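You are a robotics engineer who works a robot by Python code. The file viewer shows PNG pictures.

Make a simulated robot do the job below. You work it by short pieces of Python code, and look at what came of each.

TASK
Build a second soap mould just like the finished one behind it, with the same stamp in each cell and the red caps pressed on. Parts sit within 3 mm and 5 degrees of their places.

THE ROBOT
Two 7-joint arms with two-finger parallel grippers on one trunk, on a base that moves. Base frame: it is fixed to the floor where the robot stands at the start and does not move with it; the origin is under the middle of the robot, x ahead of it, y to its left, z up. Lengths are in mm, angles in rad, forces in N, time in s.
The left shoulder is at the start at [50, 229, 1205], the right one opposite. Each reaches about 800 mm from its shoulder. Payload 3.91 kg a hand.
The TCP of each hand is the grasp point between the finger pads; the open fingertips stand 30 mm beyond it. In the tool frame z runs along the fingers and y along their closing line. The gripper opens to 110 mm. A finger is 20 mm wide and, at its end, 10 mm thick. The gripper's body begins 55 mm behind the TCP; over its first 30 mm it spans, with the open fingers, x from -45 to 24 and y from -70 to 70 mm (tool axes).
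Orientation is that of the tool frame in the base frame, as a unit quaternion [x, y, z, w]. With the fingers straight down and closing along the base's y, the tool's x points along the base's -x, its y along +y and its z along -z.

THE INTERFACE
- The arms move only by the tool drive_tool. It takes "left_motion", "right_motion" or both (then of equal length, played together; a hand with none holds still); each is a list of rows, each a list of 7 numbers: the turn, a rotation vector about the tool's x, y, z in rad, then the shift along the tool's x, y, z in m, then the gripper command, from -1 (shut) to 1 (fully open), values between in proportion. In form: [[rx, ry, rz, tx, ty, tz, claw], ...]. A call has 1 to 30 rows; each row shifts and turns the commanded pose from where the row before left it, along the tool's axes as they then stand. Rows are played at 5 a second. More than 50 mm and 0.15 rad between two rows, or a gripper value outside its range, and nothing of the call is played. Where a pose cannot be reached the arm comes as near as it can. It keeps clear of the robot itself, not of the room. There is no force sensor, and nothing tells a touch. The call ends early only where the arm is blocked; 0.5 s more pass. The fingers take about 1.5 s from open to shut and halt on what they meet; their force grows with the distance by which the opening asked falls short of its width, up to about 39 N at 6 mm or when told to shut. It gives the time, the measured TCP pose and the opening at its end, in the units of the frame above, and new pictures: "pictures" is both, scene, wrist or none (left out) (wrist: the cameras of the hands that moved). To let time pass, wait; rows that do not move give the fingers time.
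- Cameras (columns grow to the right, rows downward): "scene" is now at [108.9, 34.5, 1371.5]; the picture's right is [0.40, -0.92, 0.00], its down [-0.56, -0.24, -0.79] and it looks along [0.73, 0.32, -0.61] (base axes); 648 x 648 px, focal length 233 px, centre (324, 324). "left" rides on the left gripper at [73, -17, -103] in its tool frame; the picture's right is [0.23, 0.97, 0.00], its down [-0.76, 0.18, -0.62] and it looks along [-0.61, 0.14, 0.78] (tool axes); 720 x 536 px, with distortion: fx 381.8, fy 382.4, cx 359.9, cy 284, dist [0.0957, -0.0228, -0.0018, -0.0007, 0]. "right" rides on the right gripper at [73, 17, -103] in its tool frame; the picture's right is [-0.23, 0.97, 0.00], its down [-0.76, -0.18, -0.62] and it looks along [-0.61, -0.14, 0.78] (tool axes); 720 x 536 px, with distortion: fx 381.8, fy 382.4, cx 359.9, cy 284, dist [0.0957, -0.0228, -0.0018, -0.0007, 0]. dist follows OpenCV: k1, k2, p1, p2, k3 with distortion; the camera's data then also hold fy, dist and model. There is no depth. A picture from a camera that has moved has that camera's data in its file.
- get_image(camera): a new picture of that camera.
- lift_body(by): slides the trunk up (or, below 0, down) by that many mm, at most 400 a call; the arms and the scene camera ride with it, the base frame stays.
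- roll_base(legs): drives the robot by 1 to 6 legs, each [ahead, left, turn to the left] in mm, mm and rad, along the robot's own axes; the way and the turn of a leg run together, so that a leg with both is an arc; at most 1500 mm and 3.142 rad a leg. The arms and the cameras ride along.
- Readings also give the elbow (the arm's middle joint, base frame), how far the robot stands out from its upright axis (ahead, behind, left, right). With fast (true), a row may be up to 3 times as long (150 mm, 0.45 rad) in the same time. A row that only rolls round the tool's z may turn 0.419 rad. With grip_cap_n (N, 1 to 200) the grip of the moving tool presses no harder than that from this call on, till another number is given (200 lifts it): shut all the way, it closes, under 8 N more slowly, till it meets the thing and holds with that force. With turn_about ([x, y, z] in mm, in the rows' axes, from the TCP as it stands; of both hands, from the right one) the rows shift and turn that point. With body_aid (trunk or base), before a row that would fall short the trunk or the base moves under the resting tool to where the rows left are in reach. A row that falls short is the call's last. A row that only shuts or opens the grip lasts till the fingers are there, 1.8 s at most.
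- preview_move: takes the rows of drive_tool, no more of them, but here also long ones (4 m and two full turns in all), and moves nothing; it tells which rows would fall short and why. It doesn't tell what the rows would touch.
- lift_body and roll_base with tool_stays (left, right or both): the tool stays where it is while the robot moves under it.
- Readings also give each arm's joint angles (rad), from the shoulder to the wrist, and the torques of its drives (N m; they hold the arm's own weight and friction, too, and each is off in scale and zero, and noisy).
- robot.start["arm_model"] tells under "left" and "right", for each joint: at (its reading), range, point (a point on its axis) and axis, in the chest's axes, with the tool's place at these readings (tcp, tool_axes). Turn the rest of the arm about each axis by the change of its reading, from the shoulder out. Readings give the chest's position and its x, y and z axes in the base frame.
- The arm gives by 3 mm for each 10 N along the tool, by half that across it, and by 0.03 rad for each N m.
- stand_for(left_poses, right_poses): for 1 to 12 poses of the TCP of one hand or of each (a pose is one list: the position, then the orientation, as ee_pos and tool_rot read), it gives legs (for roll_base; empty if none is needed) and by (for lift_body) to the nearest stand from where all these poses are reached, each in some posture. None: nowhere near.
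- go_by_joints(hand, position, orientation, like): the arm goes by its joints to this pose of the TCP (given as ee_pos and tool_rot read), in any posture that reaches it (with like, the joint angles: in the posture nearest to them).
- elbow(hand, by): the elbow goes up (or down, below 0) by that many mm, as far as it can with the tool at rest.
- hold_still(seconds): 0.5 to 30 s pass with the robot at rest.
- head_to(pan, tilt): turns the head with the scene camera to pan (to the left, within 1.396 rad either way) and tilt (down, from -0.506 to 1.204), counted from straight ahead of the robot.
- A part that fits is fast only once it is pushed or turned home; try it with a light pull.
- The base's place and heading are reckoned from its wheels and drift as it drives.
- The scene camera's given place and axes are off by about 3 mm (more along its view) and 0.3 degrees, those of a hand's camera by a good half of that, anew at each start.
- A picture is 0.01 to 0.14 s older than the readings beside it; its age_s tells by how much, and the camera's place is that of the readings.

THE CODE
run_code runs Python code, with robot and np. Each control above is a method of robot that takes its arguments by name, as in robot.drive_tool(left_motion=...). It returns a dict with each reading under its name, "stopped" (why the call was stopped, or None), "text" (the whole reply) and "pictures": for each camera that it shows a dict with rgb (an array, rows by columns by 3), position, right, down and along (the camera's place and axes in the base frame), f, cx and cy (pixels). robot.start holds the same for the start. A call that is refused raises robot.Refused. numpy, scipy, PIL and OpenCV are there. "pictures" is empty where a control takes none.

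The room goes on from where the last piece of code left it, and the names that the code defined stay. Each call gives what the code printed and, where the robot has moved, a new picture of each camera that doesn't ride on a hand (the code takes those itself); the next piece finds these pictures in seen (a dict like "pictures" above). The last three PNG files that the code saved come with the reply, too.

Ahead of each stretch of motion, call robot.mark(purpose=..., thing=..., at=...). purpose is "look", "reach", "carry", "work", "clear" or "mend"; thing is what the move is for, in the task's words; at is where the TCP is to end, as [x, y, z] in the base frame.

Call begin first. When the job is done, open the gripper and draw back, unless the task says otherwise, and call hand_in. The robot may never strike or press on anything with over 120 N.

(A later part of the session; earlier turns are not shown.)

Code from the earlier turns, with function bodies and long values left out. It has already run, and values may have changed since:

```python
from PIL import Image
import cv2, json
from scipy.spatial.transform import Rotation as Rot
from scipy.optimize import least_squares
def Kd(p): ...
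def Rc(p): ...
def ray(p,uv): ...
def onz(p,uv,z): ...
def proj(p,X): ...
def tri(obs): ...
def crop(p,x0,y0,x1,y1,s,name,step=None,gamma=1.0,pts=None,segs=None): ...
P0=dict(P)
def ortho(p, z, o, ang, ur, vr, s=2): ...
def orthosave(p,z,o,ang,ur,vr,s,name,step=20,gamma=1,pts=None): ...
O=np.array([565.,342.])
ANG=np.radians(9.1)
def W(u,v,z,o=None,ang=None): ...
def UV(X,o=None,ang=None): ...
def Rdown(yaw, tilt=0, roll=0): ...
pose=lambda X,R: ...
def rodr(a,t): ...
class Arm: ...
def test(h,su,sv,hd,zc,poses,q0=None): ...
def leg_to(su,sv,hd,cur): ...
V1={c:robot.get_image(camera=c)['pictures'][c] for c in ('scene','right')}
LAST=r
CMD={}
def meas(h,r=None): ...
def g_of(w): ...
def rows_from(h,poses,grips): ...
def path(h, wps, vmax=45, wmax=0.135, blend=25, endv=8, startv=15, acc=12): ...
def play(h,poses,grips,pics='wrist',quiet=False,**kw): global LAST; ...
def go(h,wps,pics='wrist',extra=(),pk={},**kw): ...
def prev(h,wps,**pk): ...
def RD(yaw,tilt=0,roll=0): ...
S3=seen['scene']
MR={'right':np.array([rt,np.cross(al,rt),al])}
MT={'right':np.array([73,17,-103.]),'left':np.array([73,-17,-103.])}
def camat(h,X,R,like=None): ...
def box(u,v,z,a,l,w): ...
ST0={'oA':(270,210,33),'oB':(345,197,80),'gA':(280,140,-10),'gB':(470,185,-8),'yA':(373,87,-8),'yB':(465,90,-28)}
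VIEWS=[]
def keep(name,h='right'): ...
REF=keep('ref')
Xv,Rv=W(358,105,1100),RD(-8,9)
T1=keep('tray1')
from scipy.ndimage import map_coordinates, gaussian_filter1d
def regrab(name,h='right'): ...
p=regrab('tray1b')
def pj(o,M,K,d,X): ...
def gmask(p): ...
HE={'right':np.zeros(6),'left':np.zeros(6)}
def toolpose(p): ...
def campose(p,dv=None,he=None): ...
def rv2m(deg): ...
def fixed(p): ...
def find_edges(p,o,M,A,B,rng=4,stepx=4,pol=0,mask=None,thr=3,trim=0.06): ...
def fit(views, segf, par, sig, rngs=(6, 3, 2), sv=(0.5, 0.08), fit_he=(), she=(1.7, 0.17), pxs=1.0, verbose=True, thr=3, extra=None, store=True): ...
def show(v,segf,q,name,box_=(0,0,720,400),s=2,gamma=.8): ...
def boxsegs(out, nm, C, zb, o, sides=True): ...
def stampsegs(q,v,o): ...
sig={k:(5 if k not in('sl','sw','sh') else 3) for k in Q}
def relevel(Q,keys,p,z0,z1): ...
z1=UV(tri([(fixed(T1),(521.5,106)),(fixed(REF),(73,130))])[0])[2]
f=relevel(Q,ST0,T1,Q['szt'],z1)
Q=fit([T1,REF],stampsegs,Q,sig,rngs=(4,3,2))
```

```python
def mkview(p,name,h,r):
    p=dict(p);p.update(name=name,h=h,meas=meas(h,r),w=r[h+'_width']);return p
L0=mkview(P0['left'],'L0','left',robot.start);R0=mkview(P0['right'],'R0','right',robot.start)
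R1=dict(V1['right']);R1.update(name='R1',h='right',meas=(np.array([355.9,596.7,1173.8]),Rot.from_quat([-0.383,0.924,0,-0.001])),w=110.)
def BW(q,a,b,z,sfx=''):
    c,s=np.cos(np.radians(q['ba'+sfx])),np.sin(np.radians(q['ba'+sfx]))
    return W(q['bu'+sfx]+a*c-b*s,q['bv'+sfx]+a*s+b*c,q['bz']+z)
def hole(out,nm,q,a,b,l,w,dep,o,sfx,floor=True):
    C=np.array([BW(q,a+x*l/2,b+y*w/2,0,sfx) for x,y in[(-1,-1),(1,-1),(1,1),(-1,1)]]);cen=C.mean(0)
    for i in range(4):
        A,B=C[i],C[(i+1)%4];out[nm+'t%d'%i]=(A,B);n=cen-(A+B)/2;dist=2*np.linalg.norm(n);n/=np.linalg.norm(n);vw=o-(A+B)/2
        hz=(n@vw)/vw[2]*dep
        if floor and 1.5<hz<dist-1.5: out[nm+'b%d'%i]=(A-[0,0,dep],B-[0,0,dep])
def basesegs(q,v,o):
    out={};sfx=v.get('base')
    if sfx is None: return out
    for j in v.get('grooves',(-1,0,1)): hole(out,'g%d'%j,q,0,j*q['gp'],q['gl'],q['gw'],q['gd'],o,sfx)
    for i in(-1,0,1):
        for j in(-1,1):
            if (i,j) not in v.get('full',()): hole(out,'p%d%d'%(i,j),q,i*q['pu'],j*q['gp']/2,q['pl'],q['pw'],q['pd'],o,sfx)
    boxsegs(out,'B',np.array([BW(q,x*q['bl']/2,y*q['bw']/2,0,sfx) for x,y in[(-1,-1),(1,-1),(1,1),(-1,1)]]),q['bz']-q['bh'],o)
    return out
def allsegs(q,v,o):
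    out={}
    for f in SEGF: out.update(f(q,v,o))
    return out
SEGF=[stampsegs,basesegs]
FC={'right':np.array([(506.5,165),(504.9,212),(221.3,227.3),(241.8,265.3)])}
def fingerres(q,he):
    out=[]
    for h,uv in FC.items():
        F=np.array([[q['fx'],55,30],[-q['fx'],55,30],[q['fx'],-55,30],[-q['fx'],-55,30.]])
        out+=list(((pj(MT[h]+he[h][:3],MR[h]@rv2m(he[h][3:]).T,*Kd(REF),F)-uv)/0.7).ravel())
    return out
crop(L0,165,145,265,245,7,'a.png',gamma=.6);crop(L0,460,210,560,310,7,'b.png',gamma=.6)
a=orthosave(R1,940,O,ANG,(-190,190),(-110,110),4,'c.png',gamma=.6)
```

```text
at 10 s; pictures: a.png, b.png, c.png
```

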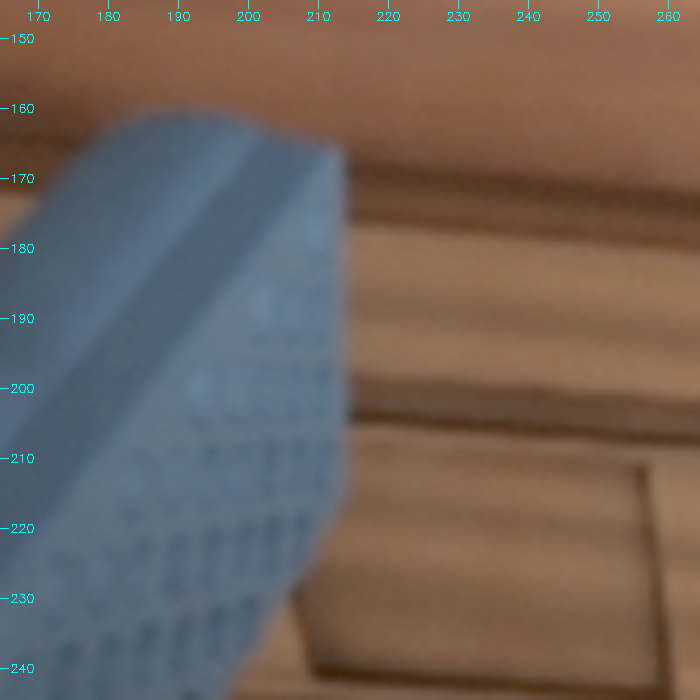

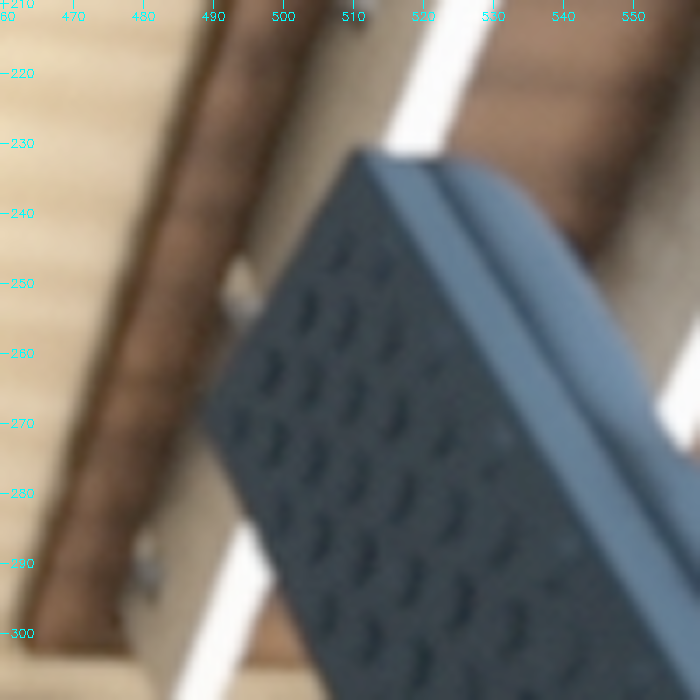

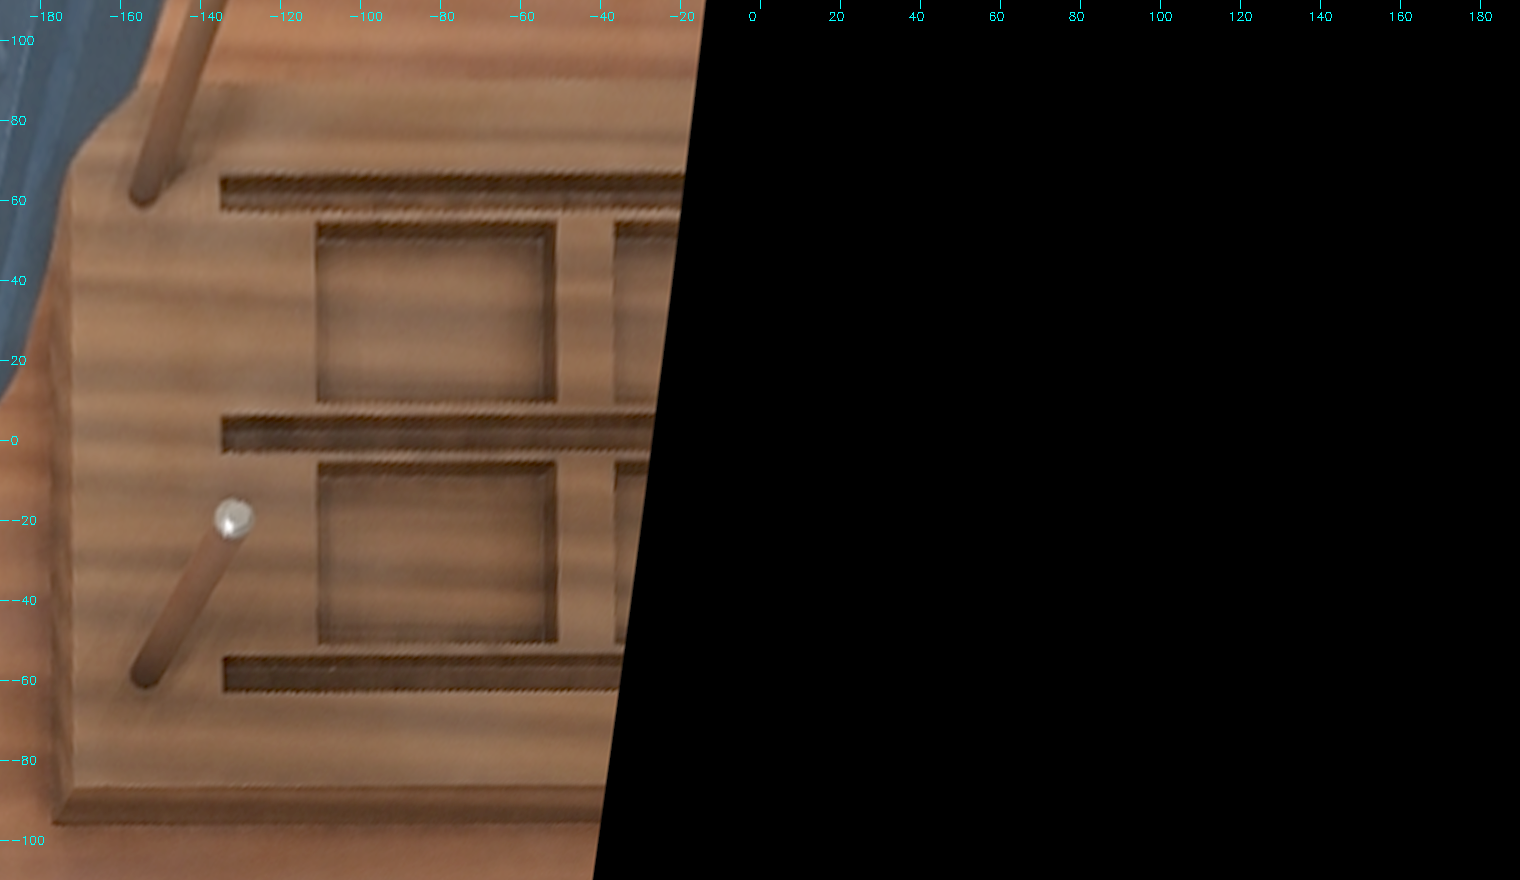

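```python
FC['left']=np.array([(510.7,230.8),(488.3,268.7),(213.7,165.8),(214.8,213.5)])
Q.update(fx=9,bu=-6,bv=2,ba=0.2,bu0=0,bv0=0,ba0=0,bz=940,gp=60,gl=257,gw=9,gd=6,pu=74.5,pl=60,pw=45.5,pd=6,bl=332,bw=176,bh=22)
sol=least_squares(lambda x:np.r_[fingerres({'fx':x[12]},{'right':x[:6],'left':x[6:12]}),x[:12]/np.tile(np.repeat((3,.17),3),2)],np.r_[np.zeros(12),9])
print(sol.x,sol.fun[:16]);HE['right']=sol.x[:6];HE['left']=sol.x[6:12]
L0['base']='0';R0['base']='0';R1['base']=''
orthosave(fixed(L0),940,O,ANG,(-190,190),(-110,110),4,'a.png',gamma=.6)
orthosave(fixed(R0),940,O,ANG,(-190,190),(-110,110),4,'b.png',gamma=.6);
```

```text
[ 0.31 -0.53 -1.59 -0.03 -0.    0.06 -2.31 -1.26  4.28  0.06 -0.03 -0.07  9.37] [-0.45  0.47  0.75 -0.16  0.13  0.2  -0.44 -0.59 -0.58 -0.74  0.34  0.31  0.32 -0.32 -0.16  0.75]
at 10 s; pictures: a.png, b.png
```

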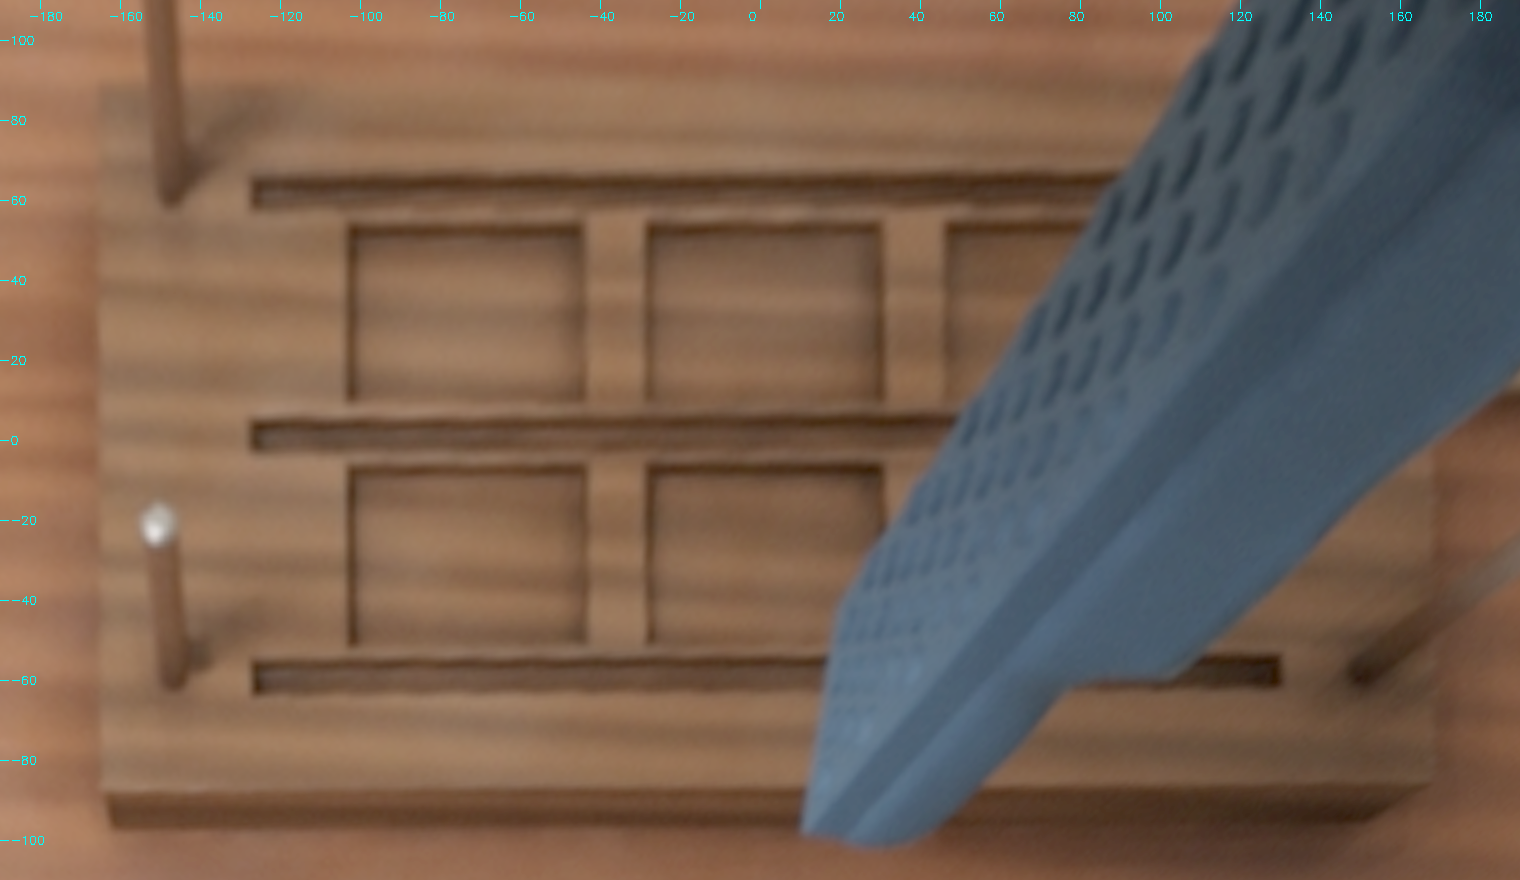

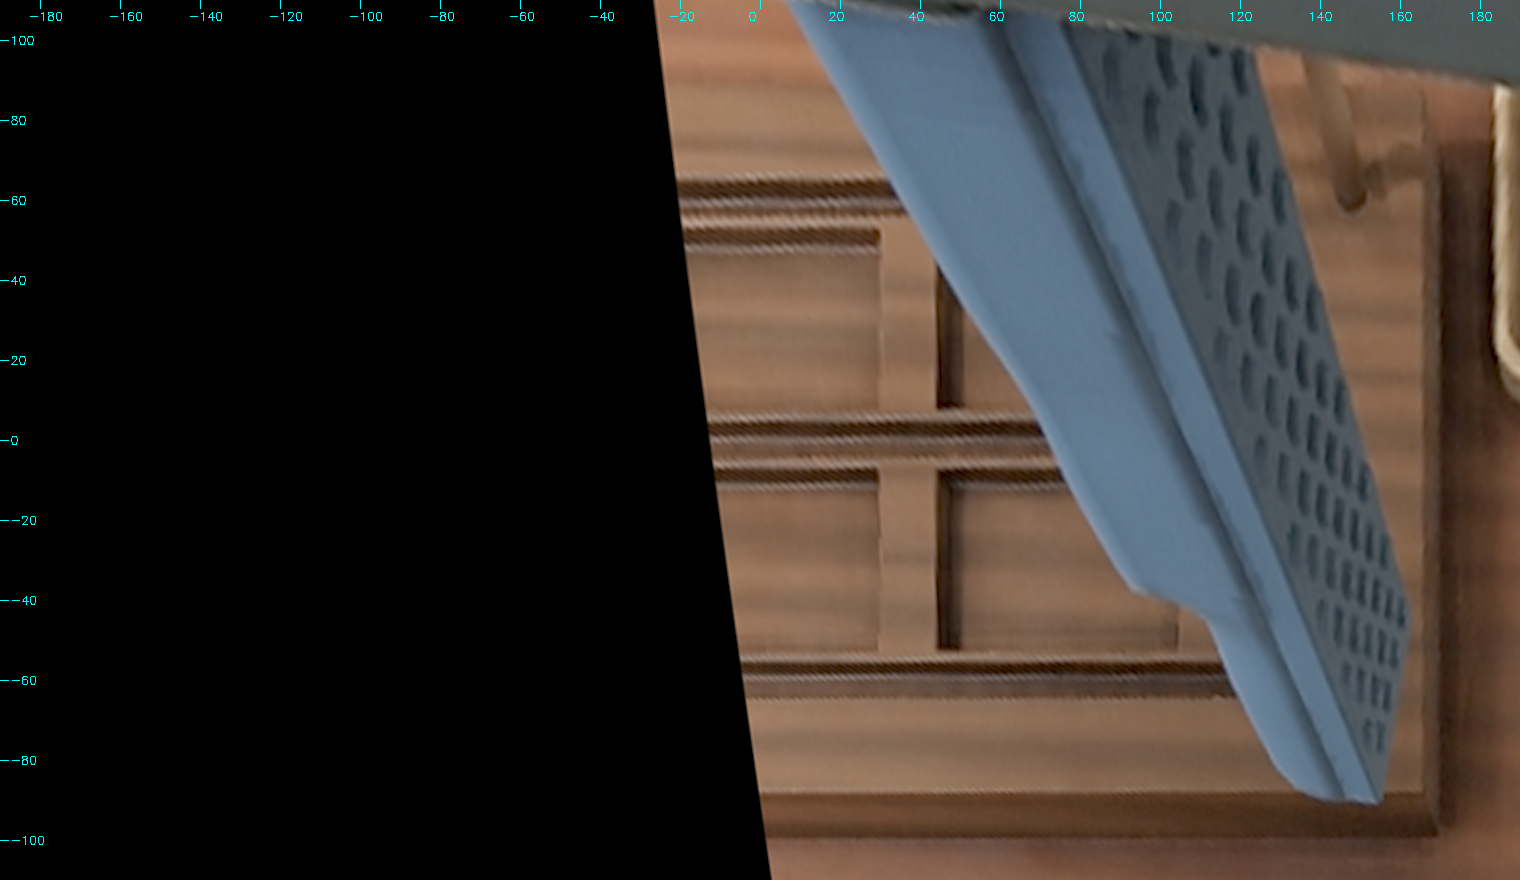

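```python
Q.update(bu0=0.8,bv0=1.5,ba0=0.3,bz=940.5,bu=-6.5,bv=3,pd=4.5,gd=5)
Q['szt']+=1
sig={k:3 for k in Q}
Q=fit([T1,REF,L0,R0,R1],allsegs,Q,sig,rngs=(3,2,1.5),fit_he=('right','left'),she=(3,.17),extra=fingerres)
show(R1,allsegs,Q,'a.png',(0,40,230,300),5,gamma=.6);show(R0,allsegs,Q,'b.png',(470,60,720,320),5,gamma=.6)
```

```text
Traceback (most recent call last):
  File "code19", line 5, in <module>
    Q=fit([T1,REF,L0,R0,R1],allsegs,Q,sig,rngs=(3,2,1.5),fit_he=('right','left'),she=(3,.17),extra=fingerres)
  File "code15", line 87, in fit
    sol=least_squares(res,x,x_scale=xs,max_nfev=25);x=sol.x
  File "code15", line 82, in res
    keys,idx,t,uv,nr,o0=ob;sgs=segf(q,v,o0);A=np.array([sgs[k][0] for k in keys])[idx];B=np.array([sgs[k][1] for k in keys])[idx]
                                                        ~~~^^^
KeyError: 'g-1b1'
at 10 s; pictures: none, as the robot has not moved
```

```python
FORCE=[False]
def boxsegs(out,nm,C,zb,o,sides=True):
    cen=C.mean(0)
    for i in range(4):
        A,B=C[i],C[(i+1)%4];out[nm+'t%d'%i]=(A,B);nrm=(A+B)/2-cen;nrm/=np.linalg.norm(nrm);vw=o-(A+B)/2
        if sides and (FORCE[0] or nrm@vw/np.linalg.norm(vw)>0.15): out[nm+'b%d'%i]=(np.r_[A[:2],zb],np.r_[B[:2],zb])
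def hole(out,nm,q,a,b,l,w,dep,o,sfx,floor=True):
    C=np.array([BW(q,a+x*l/2,b+y*w/2,0,sfx) for x,y in[(-1,-1),(1,-1),(1,1),(-1,1)]]);cen=C.mean(0)
    for i in range(4):
        A,B=C[i],C[(i+1)%4];out[nm+'t%d'%i]=(A,B);n=cen-(A+B)/2;dist=2*np.linalg.norm(n);n/=dist/2;vw=o-(A+B)/2
        hz=(n@vw)/vw[2]*dep
        if floor and (FORCE[0] or 1.5<hz<dist-1.5): out[nm+'b%d'%i]=(A-[0,0,dep],B-[0,0,dep])
_ls=least_squares
import scipy.optimize
def least_squares(f,x,**k):
    FORCE[0]=True
    try: return scipy.optimize.least_squares(f,x,**k)
    finally: FORCE[0]=False
import inspect
def _wrap(fitf):
    def g(views,segf,*a,**k):
        def sf(q,v,o):
            class D(dict):
                def __missing__(s,key):
                    f=FORCE[0];FORCE[0]=True;r=segf(q,v,o)[key];FORCE[0]=f;return r
            return D(segf(q,v,o))
        return fitf(views,sf,*a,**k)
    return g
fit0=fit;fit=_wrap(fit0)
import time;t0=time.time()
Q=fit([T1,REF,L0,R0,R1],allsegs,Q,sig,rngs=(3,2,1.5),fit_he=('right','left'),she=(3,.17),extra=fingerres);print(time.time()-t0)
show(R1,allsegs,Q,'a.png',(0,40,230,300),5,gamma=.6);show(R0,allsegs,Q,'b.png',(470,60,720,320),5,gamma=.6)
```

```text
sl=57.75±0.17 sw=43.62±0.14 szt=936.00±0.76 sh=12.85±0.15 oAu=274.82±0.51 oAv=215.04±0.67 oAa=33.48±0.35 oBu=354.99±0.57 oBv=202.17±0.66 oBa=76.18±0.39 gAu=282.59±0.48 gAv=141.90±0.55 gAa=-11.13±0.24 gBu=466.98±0.78 gBv=186.89±0.70 gBa=-8.49±0.44 yAu=373.35±0.56 yAv=90.54±0.52 yAa=-10.40±0.28 yBu=462.31±0.74 yBv=92.29±0.58 yBa=-25.61±0.27 fx=9.36±0.10 bu=-5.82±0.95 bv=2.05±0.99 ba=0.30±0.15 bu0=0.22±0.62 bv0=-0.20±0.99 ba0=0.11±0.10 bz=941.35±1.08 gp=60.11±0.19 gl=256.48±0.84 gw=9.09±0.12 gd=5.23±0.17 pu=74.30±0.22 pl=60.20±0.22 pw=45.75±0.21 pd=5.33±0.18 bl=331.02±0.86 bw=176.15±0.55 bh=23.65±0.33
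   tray1 547 med 0.10 dv [-0.17  0.   -0.01  0.03  0.03  0.03]
   ref 191 med 0.13 dv [ 0.23  0.05  0.    0.03 -0.04  0.01]
   L0 669 med 0.13 dv [-0.26  0.06 -0.12  0.03  0.02 -0.04]
   R0 359 med 0.10 dv [ 0.31 -0.07  0.04 -0.02  0.   -0.01]
   R1 559 med 0.09 dv [ 0.02  0.02  0.06 -0.01 -0.03  0.  ]
  HE right [ 0.41 -0.73 -1.48 -0.08 -0.06  0.01] ± [0.3  0.26 0.34 0.06 0.09 0.08]
  HE left [-2.42 -1.39  4.25 -0.02  0.03 -0.02] ± [0.31 0.39 0.35 0.12 0.11 0.1 ]
33.0505907535553
at 10 s; pictures: a.png, b.png
```

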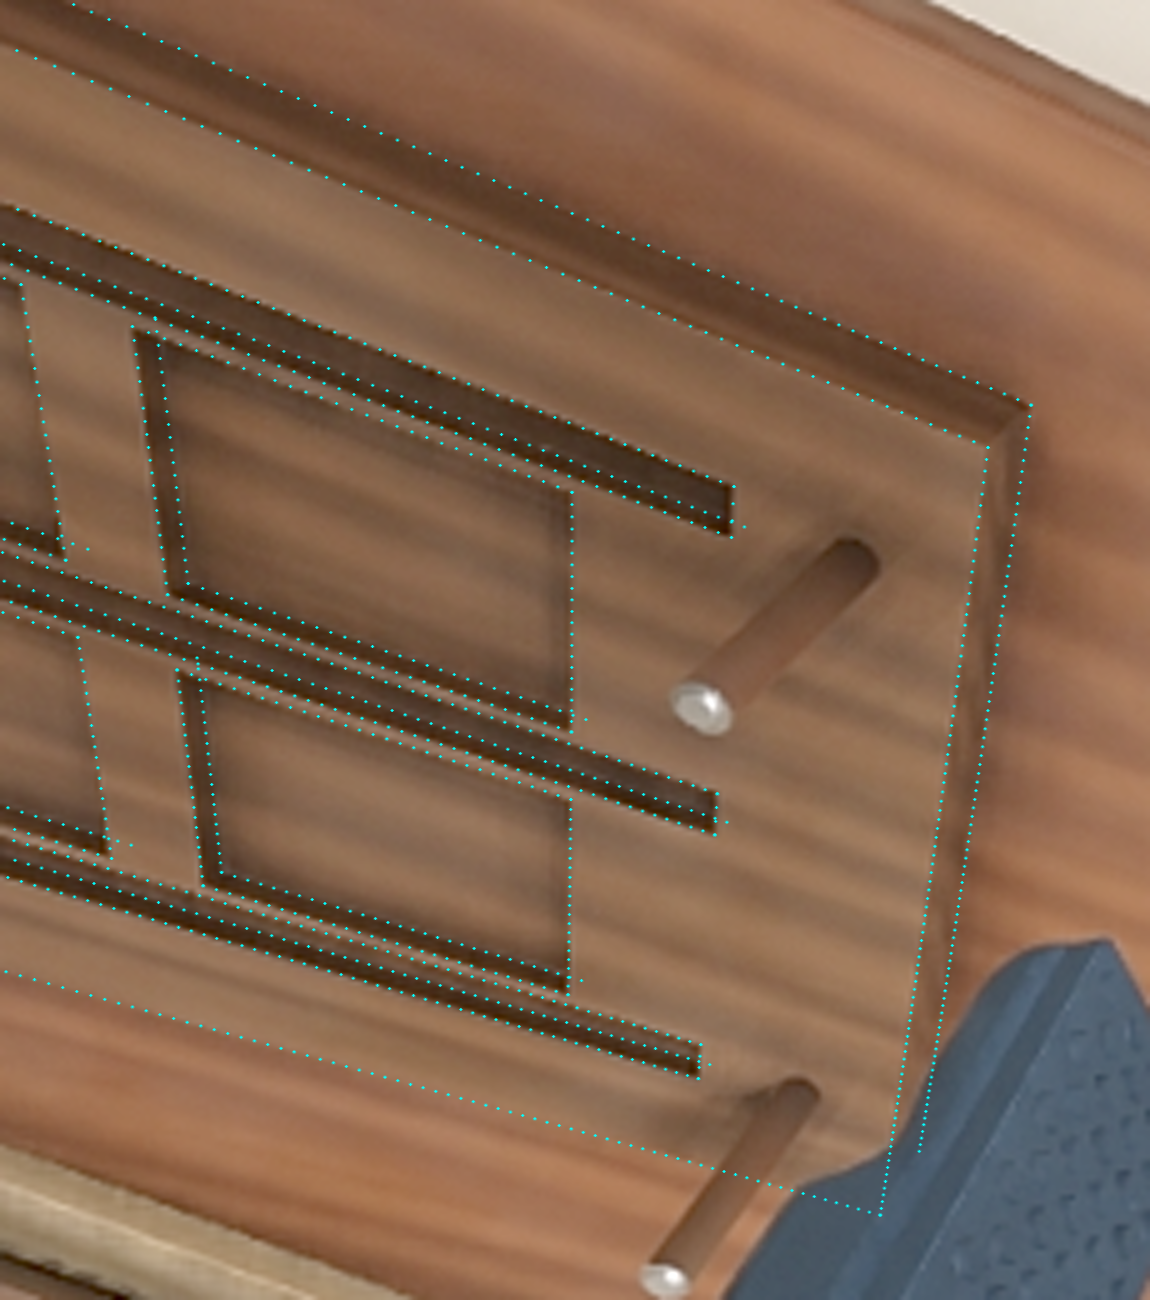

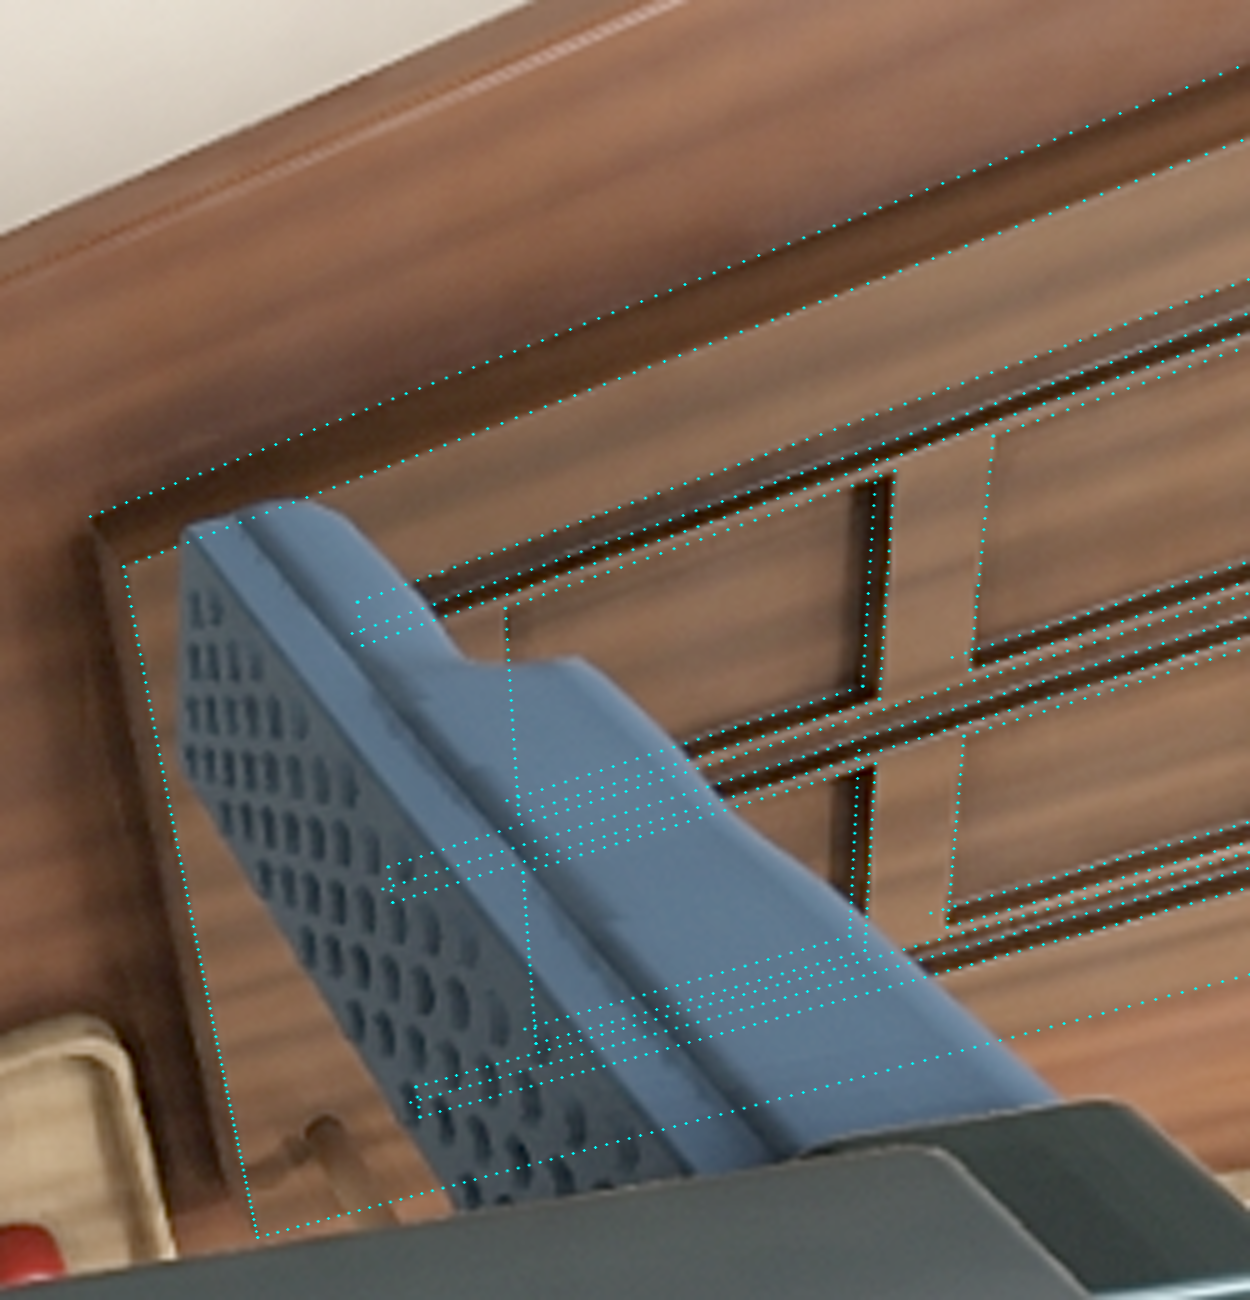

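```python
k='yA';Rg=RD(Q[k+'a']);Xg=W(Q[k+'u'],Q[k+'v'],958.7)
robot.mark(purpose='reach',thing='yellow stamp',at=Xg.tolist())
r=go('right',[(Xg+[0,0,45],Rg,g_of(74)),(Xg+[0,0,20],Rg,None,15)])
v=keep('yA_pre');v['stamps']=['yA','yB','gA'];print(UV(toolpose(v)[0])-UV(CMD['right'][0]))
show(v,allsegs,Q,'a.png')
```

```text
t=11.8 rows=6 uvz [371.21  89.41 979.6 ] err uvz [-2.14 -1.12  0.9 ] rot err deg [ 0.23 -0.23 -0.08] w 74.6 q [ 1.71  1.97 -1.76  1.7  -1.63  1.51 -2.6 ] elbow [ 459. -199. 1187.] chest z 1203.1
[-0.93 -0.49  1.68]
at 12 s; pictures: scene, a.png
```

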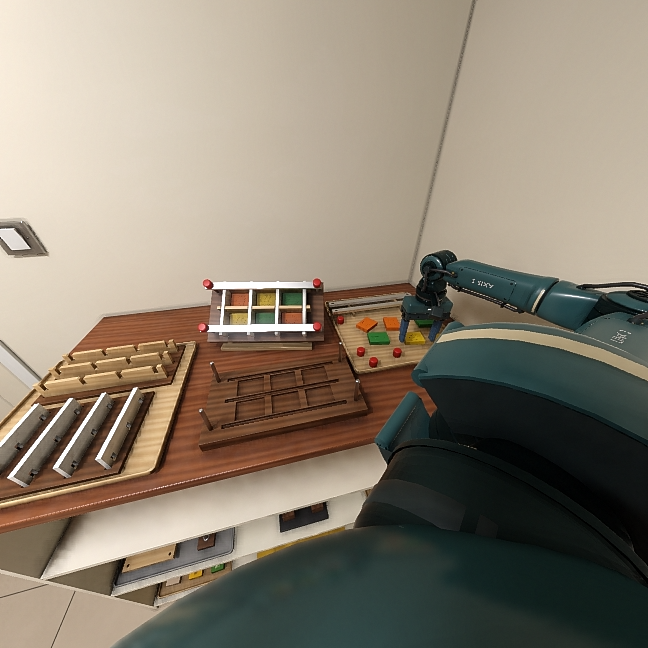

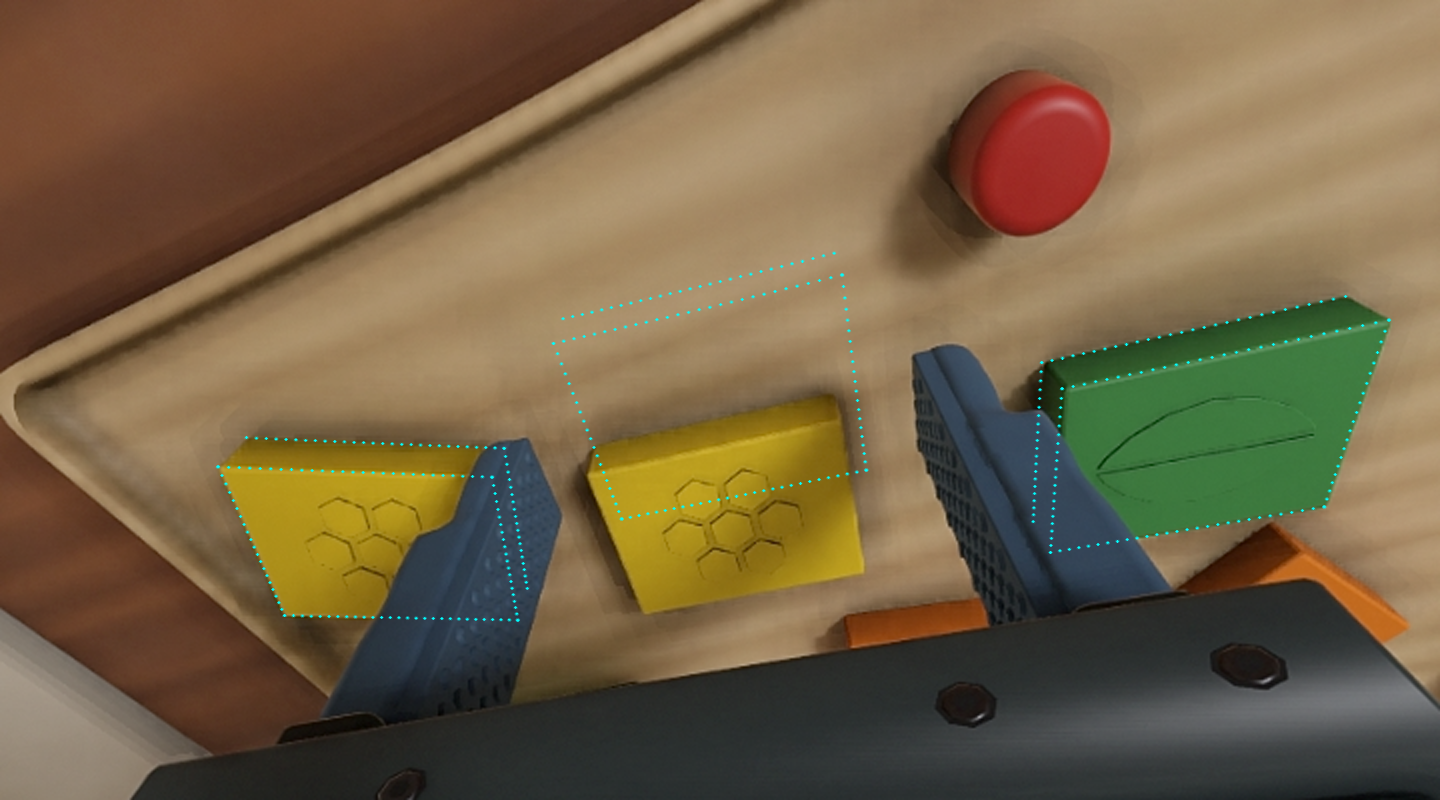

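```python
f=fixed(v);c=UV(onz(f,[(294.3,236.5),(418.5,207),(432,286),(322,306.5)],Q['szt']));print(c,c.mean(0))
d=(c[0]-c[1]+c[3]-c[2]);Q.update(yBu0=0);Q.pop('yBu0');YA_OLD=(Q['yAu'],Q['yAv'],Q['yAa'])
Q.update(yAu=c.mean(0)[0],yAv=c.mean(0)[1],yAa=np.degrees(np.arctan2(d[1],d[0])))
T1['stamps']=[k for k in ST0 if k!='yA']
v2=regrab('again');print(np.abs(cv2.GaussianBlur(v2['rgb'].astype(float)-v['rgb'],(0,0),3)).max())
sg={k:3 for k in Q if k[:2] in ST0 or k in('sl','sw','szt','sh','fx')}
Q=fit([T1,REF,v],stampsegs,Q,sg,rngs=(4,2))
show(v,allsegs,Q,'a.png')
crop(S3,320,285,470,385,8,'b.png');crop(seen['scene'],320,285,470,385,8,'c.png')
print(UV(v['position']-v['meas'][1].apply(MT['right'])),UV(v['meas'][0]),UV(CMD['right'][0]))
```

```text
[[406.43  93.   936.  ]
 [350.51 101.57 936.  ]
 [357.79 145.87 936.  ]
 [414.46 135.94 936.  ]] [382.3 119.1 936. ]
36.03882490114663
sl=57.68±0.16 sw=43.66±0.12 szt=936.28±0.54 sh=12.90±0.11 oAu=274.71±0.36 oAv=214.87±0.51 oAa=33.47±0.34 oBu=354.85±0.40 oBv=201.97±0.49 oBa=76.18±0.38 gAu=282.50±0.34 gAv=141.78±0.40 gAa=-11.11±0.15 gBu=466.74±0.57 gBv=186.70±0.50 gBa=-8.51±0.43 yAu=382.53±0.41 yAv=119.08±0.37 yAa=-9.75±0.21 yBu=462.06±0.53 yBv=92.17±0.36 yBa=-25.65±0.20 fx=9.36±3.00
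   tray1 451 med 0.10 dv [-0.27  0.11  0.05  0.04  0.02  0.03]
   ref 191 med 0.11 dv [ 0.21 -0.    0.06  0.02 -0.03  0.01]
   yA_pre 327 med 0.15 dv [ 0.09 -0.12 -0.12 -0.02  0.02  0.  ]
[373.58  90.64 981.12] [371.21  89.41 979.6 ] [373.35  90.54 978.7 ]
at 12 s; pictures: a.png, b.png, c.png
```

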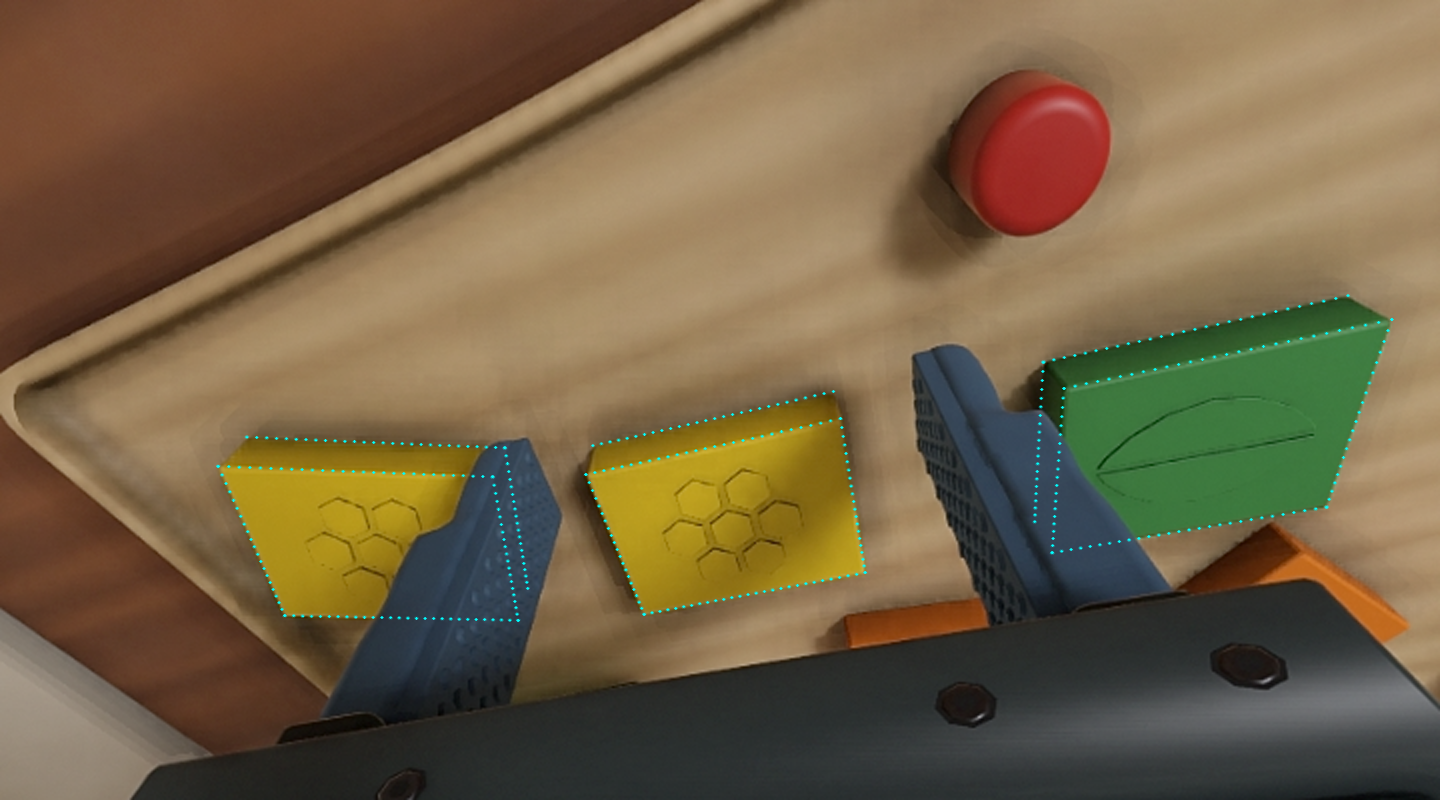

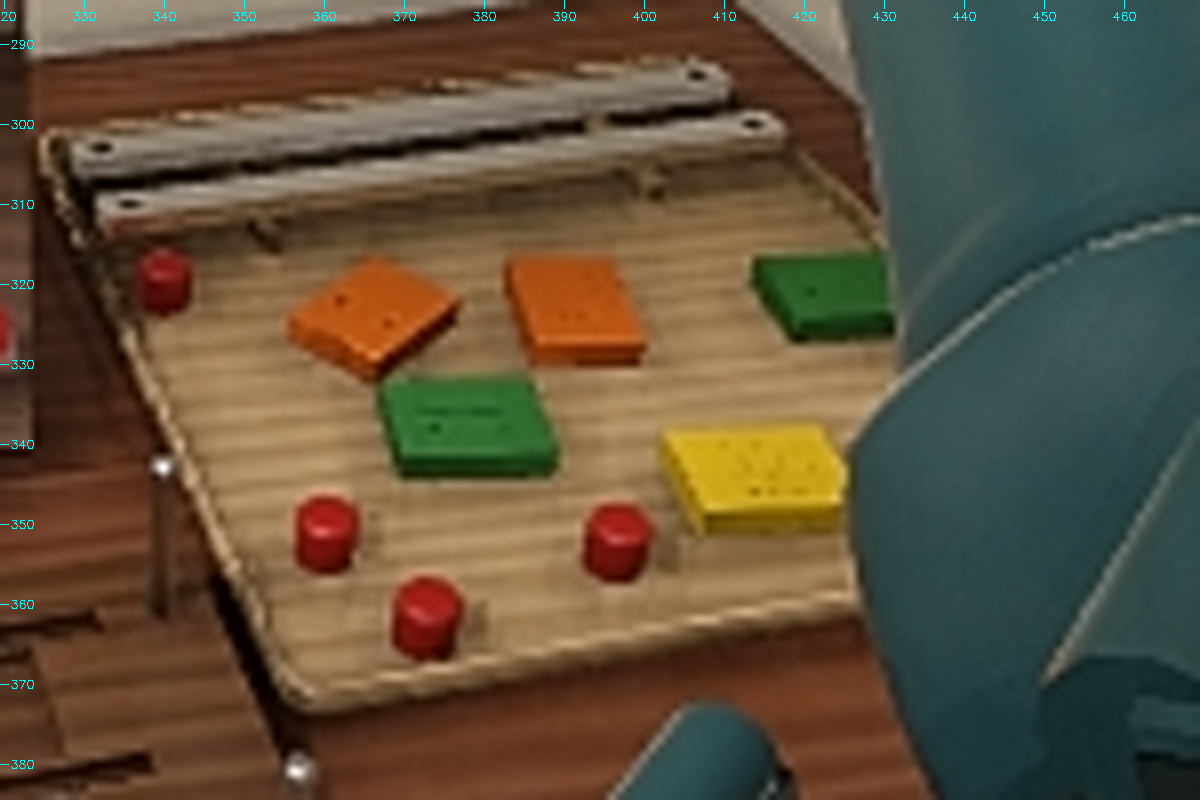

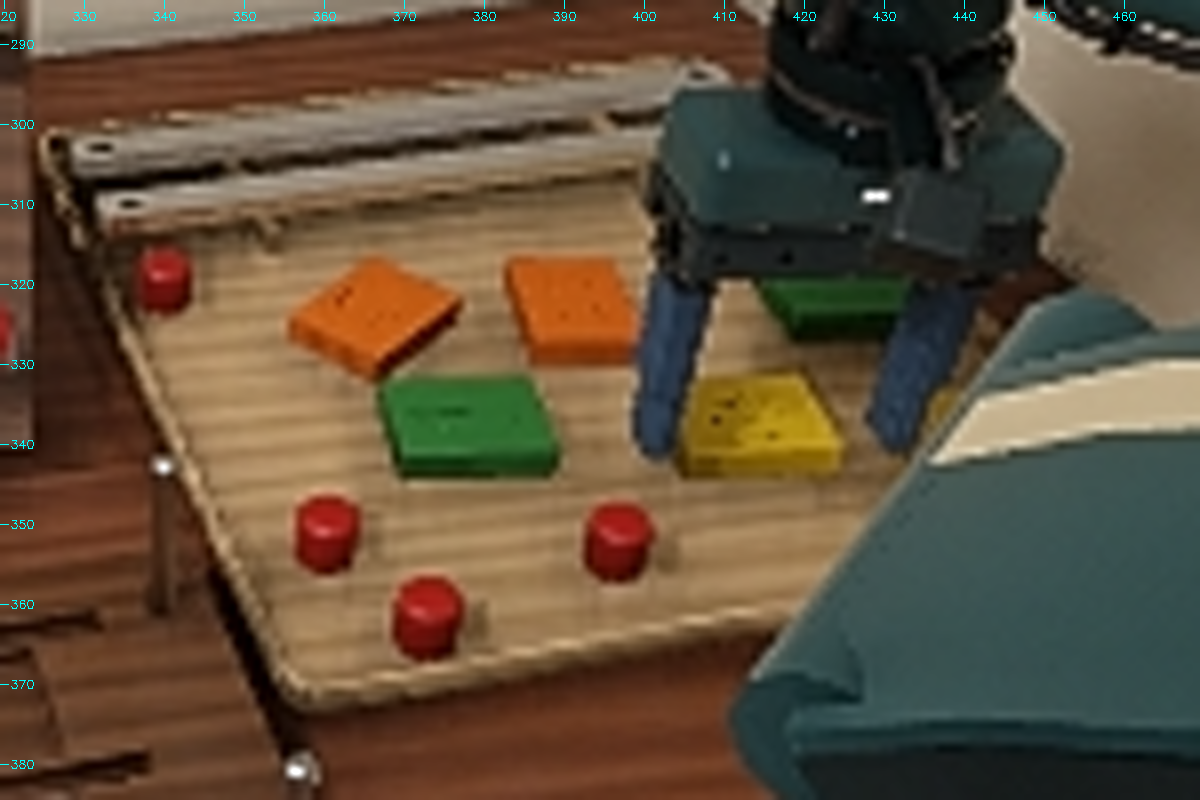

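```python
v2=regrab('again');v2['stamps']=['yA','yB','gA']
Q2=fit([v2],stampsegs,Q,{k:3 for k in('yAu','yAv','yAa')},rngs=(4,2))
dd=np.abs(cv2.GaussianBlur(v2['rgb'].astype(float)-v['rgb'],(0,0),1)).max(-1);Image.fromarray(np.clip(dd*5,0,255).astype(np.uint8)).save('a.png')
for p in (R0,R1,REF,T1,v):
    X,R=p['meas'];print(p['name'],R.inv().apply(p['position']-X)-MT['right'],p['position']-X-R.apply(MT['right']),np.degrees((R.inv()*Rot.from_matrix(Rc(p).T@MR['right'])).as_rotvec()))
```

```text
yAu=382.53±0.14 yAv=119.08±0.09 yAa=-9.75±0.21
   again 327 med 0.15 dv [ 0.09 -0.12 -0.12 -0.02  0.02  0.  ]
R0 [ 0.2 -0.8  0. ] [-0.2 -0.8  0. ] [-0.03 -0.05  0.06]
R1 [-0.83  0.51  0.05] [ 0.23  0.95 -0.05] [-0.   -0.12  0.06]
ref [-1.56 -1.11 -1.76] [ 0.65 -1.14  2.24] [-0.08  0.15 -0.  ]
tray1 [-2.97 -0.15 -0.36] [ 2.87 -0.09  0.84] [0.11 0.1  0.14]
yA_pre [-1.64 -2.1  -1.52] [ 1.59 -2.14  1.52] [ 0.11 -0.03 -0.1 ]
at 12 s; pictures: a.png
```

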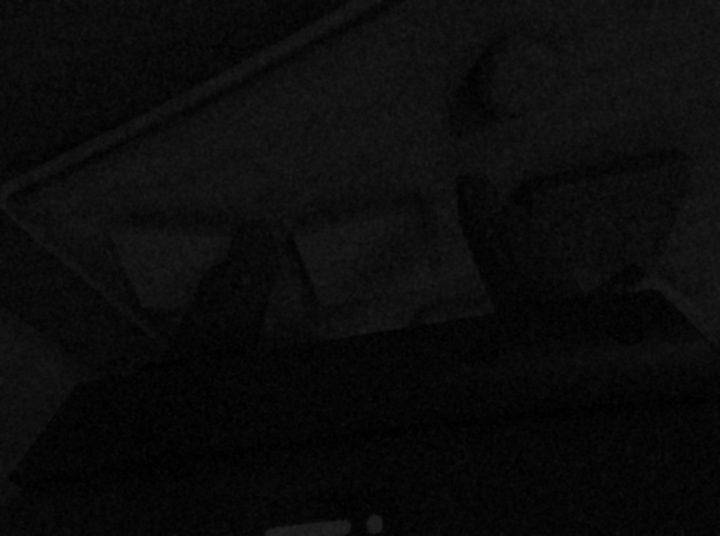

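```python
def truepose(v):
    X,R=toolpose(v);dv=v.get('dv',np.zeros(6));return X+dv[:3],Rot.from_rotvec(np.radians(dv[3:]))*R
def bias(v):
    X,R=truepose(v);return X-v['cmd'][0],R*v['cmd'][1].inv()
def shut(h,cap,pics='wrist',g=-1):
    return play(h,[CMD[h]],[g],pics,grip_cap_n=cap)
UP=np.array([0,0,1.])
dX,dR=bias(v);print(dX,np.degrees(dR.as_rotvec()))
k='yA';Rg=dR.inv()*RD(Q[k+'a']);Xg=W(Q[k+'u'],Q[k+'v'],Q['szt']-7.3+30)-dX
robot.mark(purpose='reach',thing='yellow stamp',at=Xg.tolist())
r=go('right',[(Xg+15*UP,Rg,None,20),(Xg,Rg,None,10)],pk=dict(blend=8))
v=keep('yA_at');v['stamps']=['yA','yB','gA'];show(v,allsegs,Q,'a.png')
Q2=fit([v],stampsegs,Q,{k:3 for k in('yAu','yAv','yAa')},rngs=(5,2),sv=(1,.1));print(UV(truepose(v)[0]))
```

```text
[-0.54  0.72  1.56] [ 0.16 -0.23 -0.03]
t=13.1 rows=4 uvz [381.44 119.78 956.7 ] err uvz [-1.88  0.28 -0.72] rot err deg [-0.07  0.12 -0.06] w 74.6 q [ 1.68  1.87 -1.82  1.53 -1.6   1.43 -2.67] elbow [ 449. -167. 1190.] chest z 1203.1
yAu=382.60±0.08 yAv=119.09±0.06 yAa=-10.05±0.15
   yA_at 463 med 0.24 dv [-0.13 -0.71  0.97 -0.04 -0.01 -0.04]
[381.6  120.46 958.33]
at 13 s; pictures: scene, a.png
```

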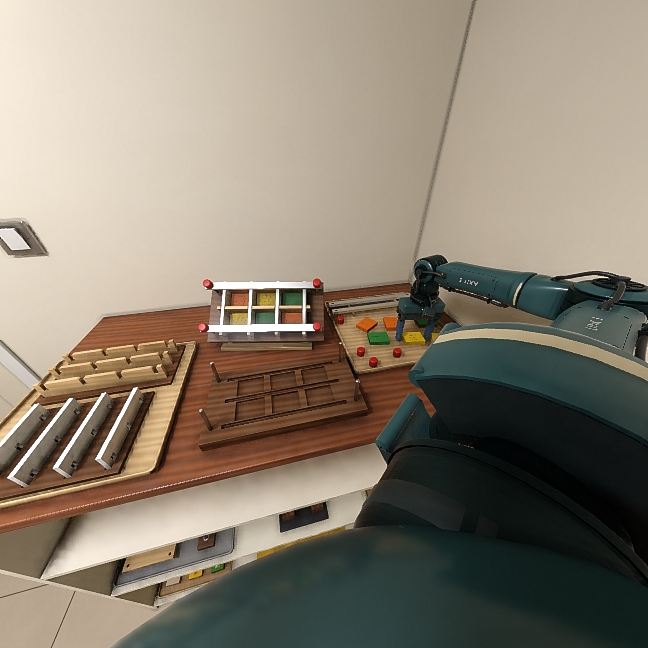

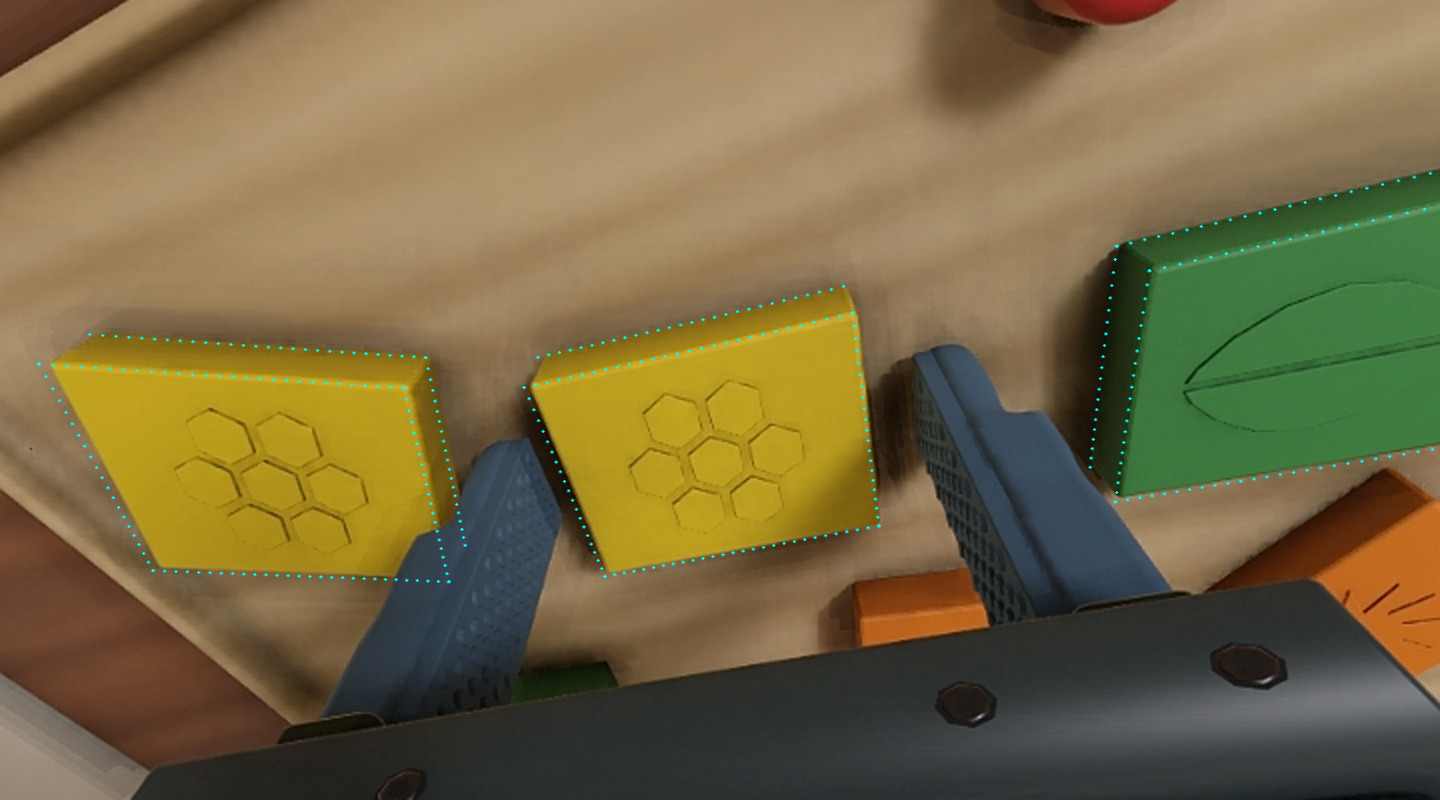

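```python
r=shut('right',20,'none')
assert 53<r['right_width']<59
Xp=BW(Q,0,Q['gp']/2,0);Rp=RD(Q['ba'])
X0,R0_=CMD['right']
robot.mark(purpose='carry',thing='yellow stamp',at=(Xp+31*UP).tolist())
def mid(Ra,Rb,t): return Ra*Rot.from_rotvec(t*(Ra.inv()*Rb).as_rotvec())
r=go('right',[(X0+40*UP,R0_,None),(W(250,75,1048),mid(R0_,Rp,.4),None),(W(90,35,1050),mid(R0_,Rp,.85),None),(Xp+75*UP,Rp,None),(Xp+44*UP,Rp,None,15)],pk=dict(blend=35))
v=keep('yA_hov');v['base']=''
show(v,basesegs,Q,'a.png')
```

```text
t=14.2 rows=1 uvz [381.43 119.68 956.6 ] err uvz [-1.9   0.18 -0.82] rot err deg [-0.07  0.12 -0.06] w 57.0 q [ 1.68  1.87 -1.82  1.53 -1.6   1.43 -2.67] elbow [ 449. -167. 1190.] chest z 1203.1
t=17.4 rows=14 uvz [ -7.88  31.75 986.4 ] err uvz [-1.9  -0.36  1.05] rot err deg [ 0.24 -0.1  -0.11] w 57.0 q [ 1.55  1.11 -1.66  2.   -1.62  1.48 -1.63] elbow [ 289.   -6. 1205.] chest z 1210.2
at 17 s; pictures: scene, a.png
```

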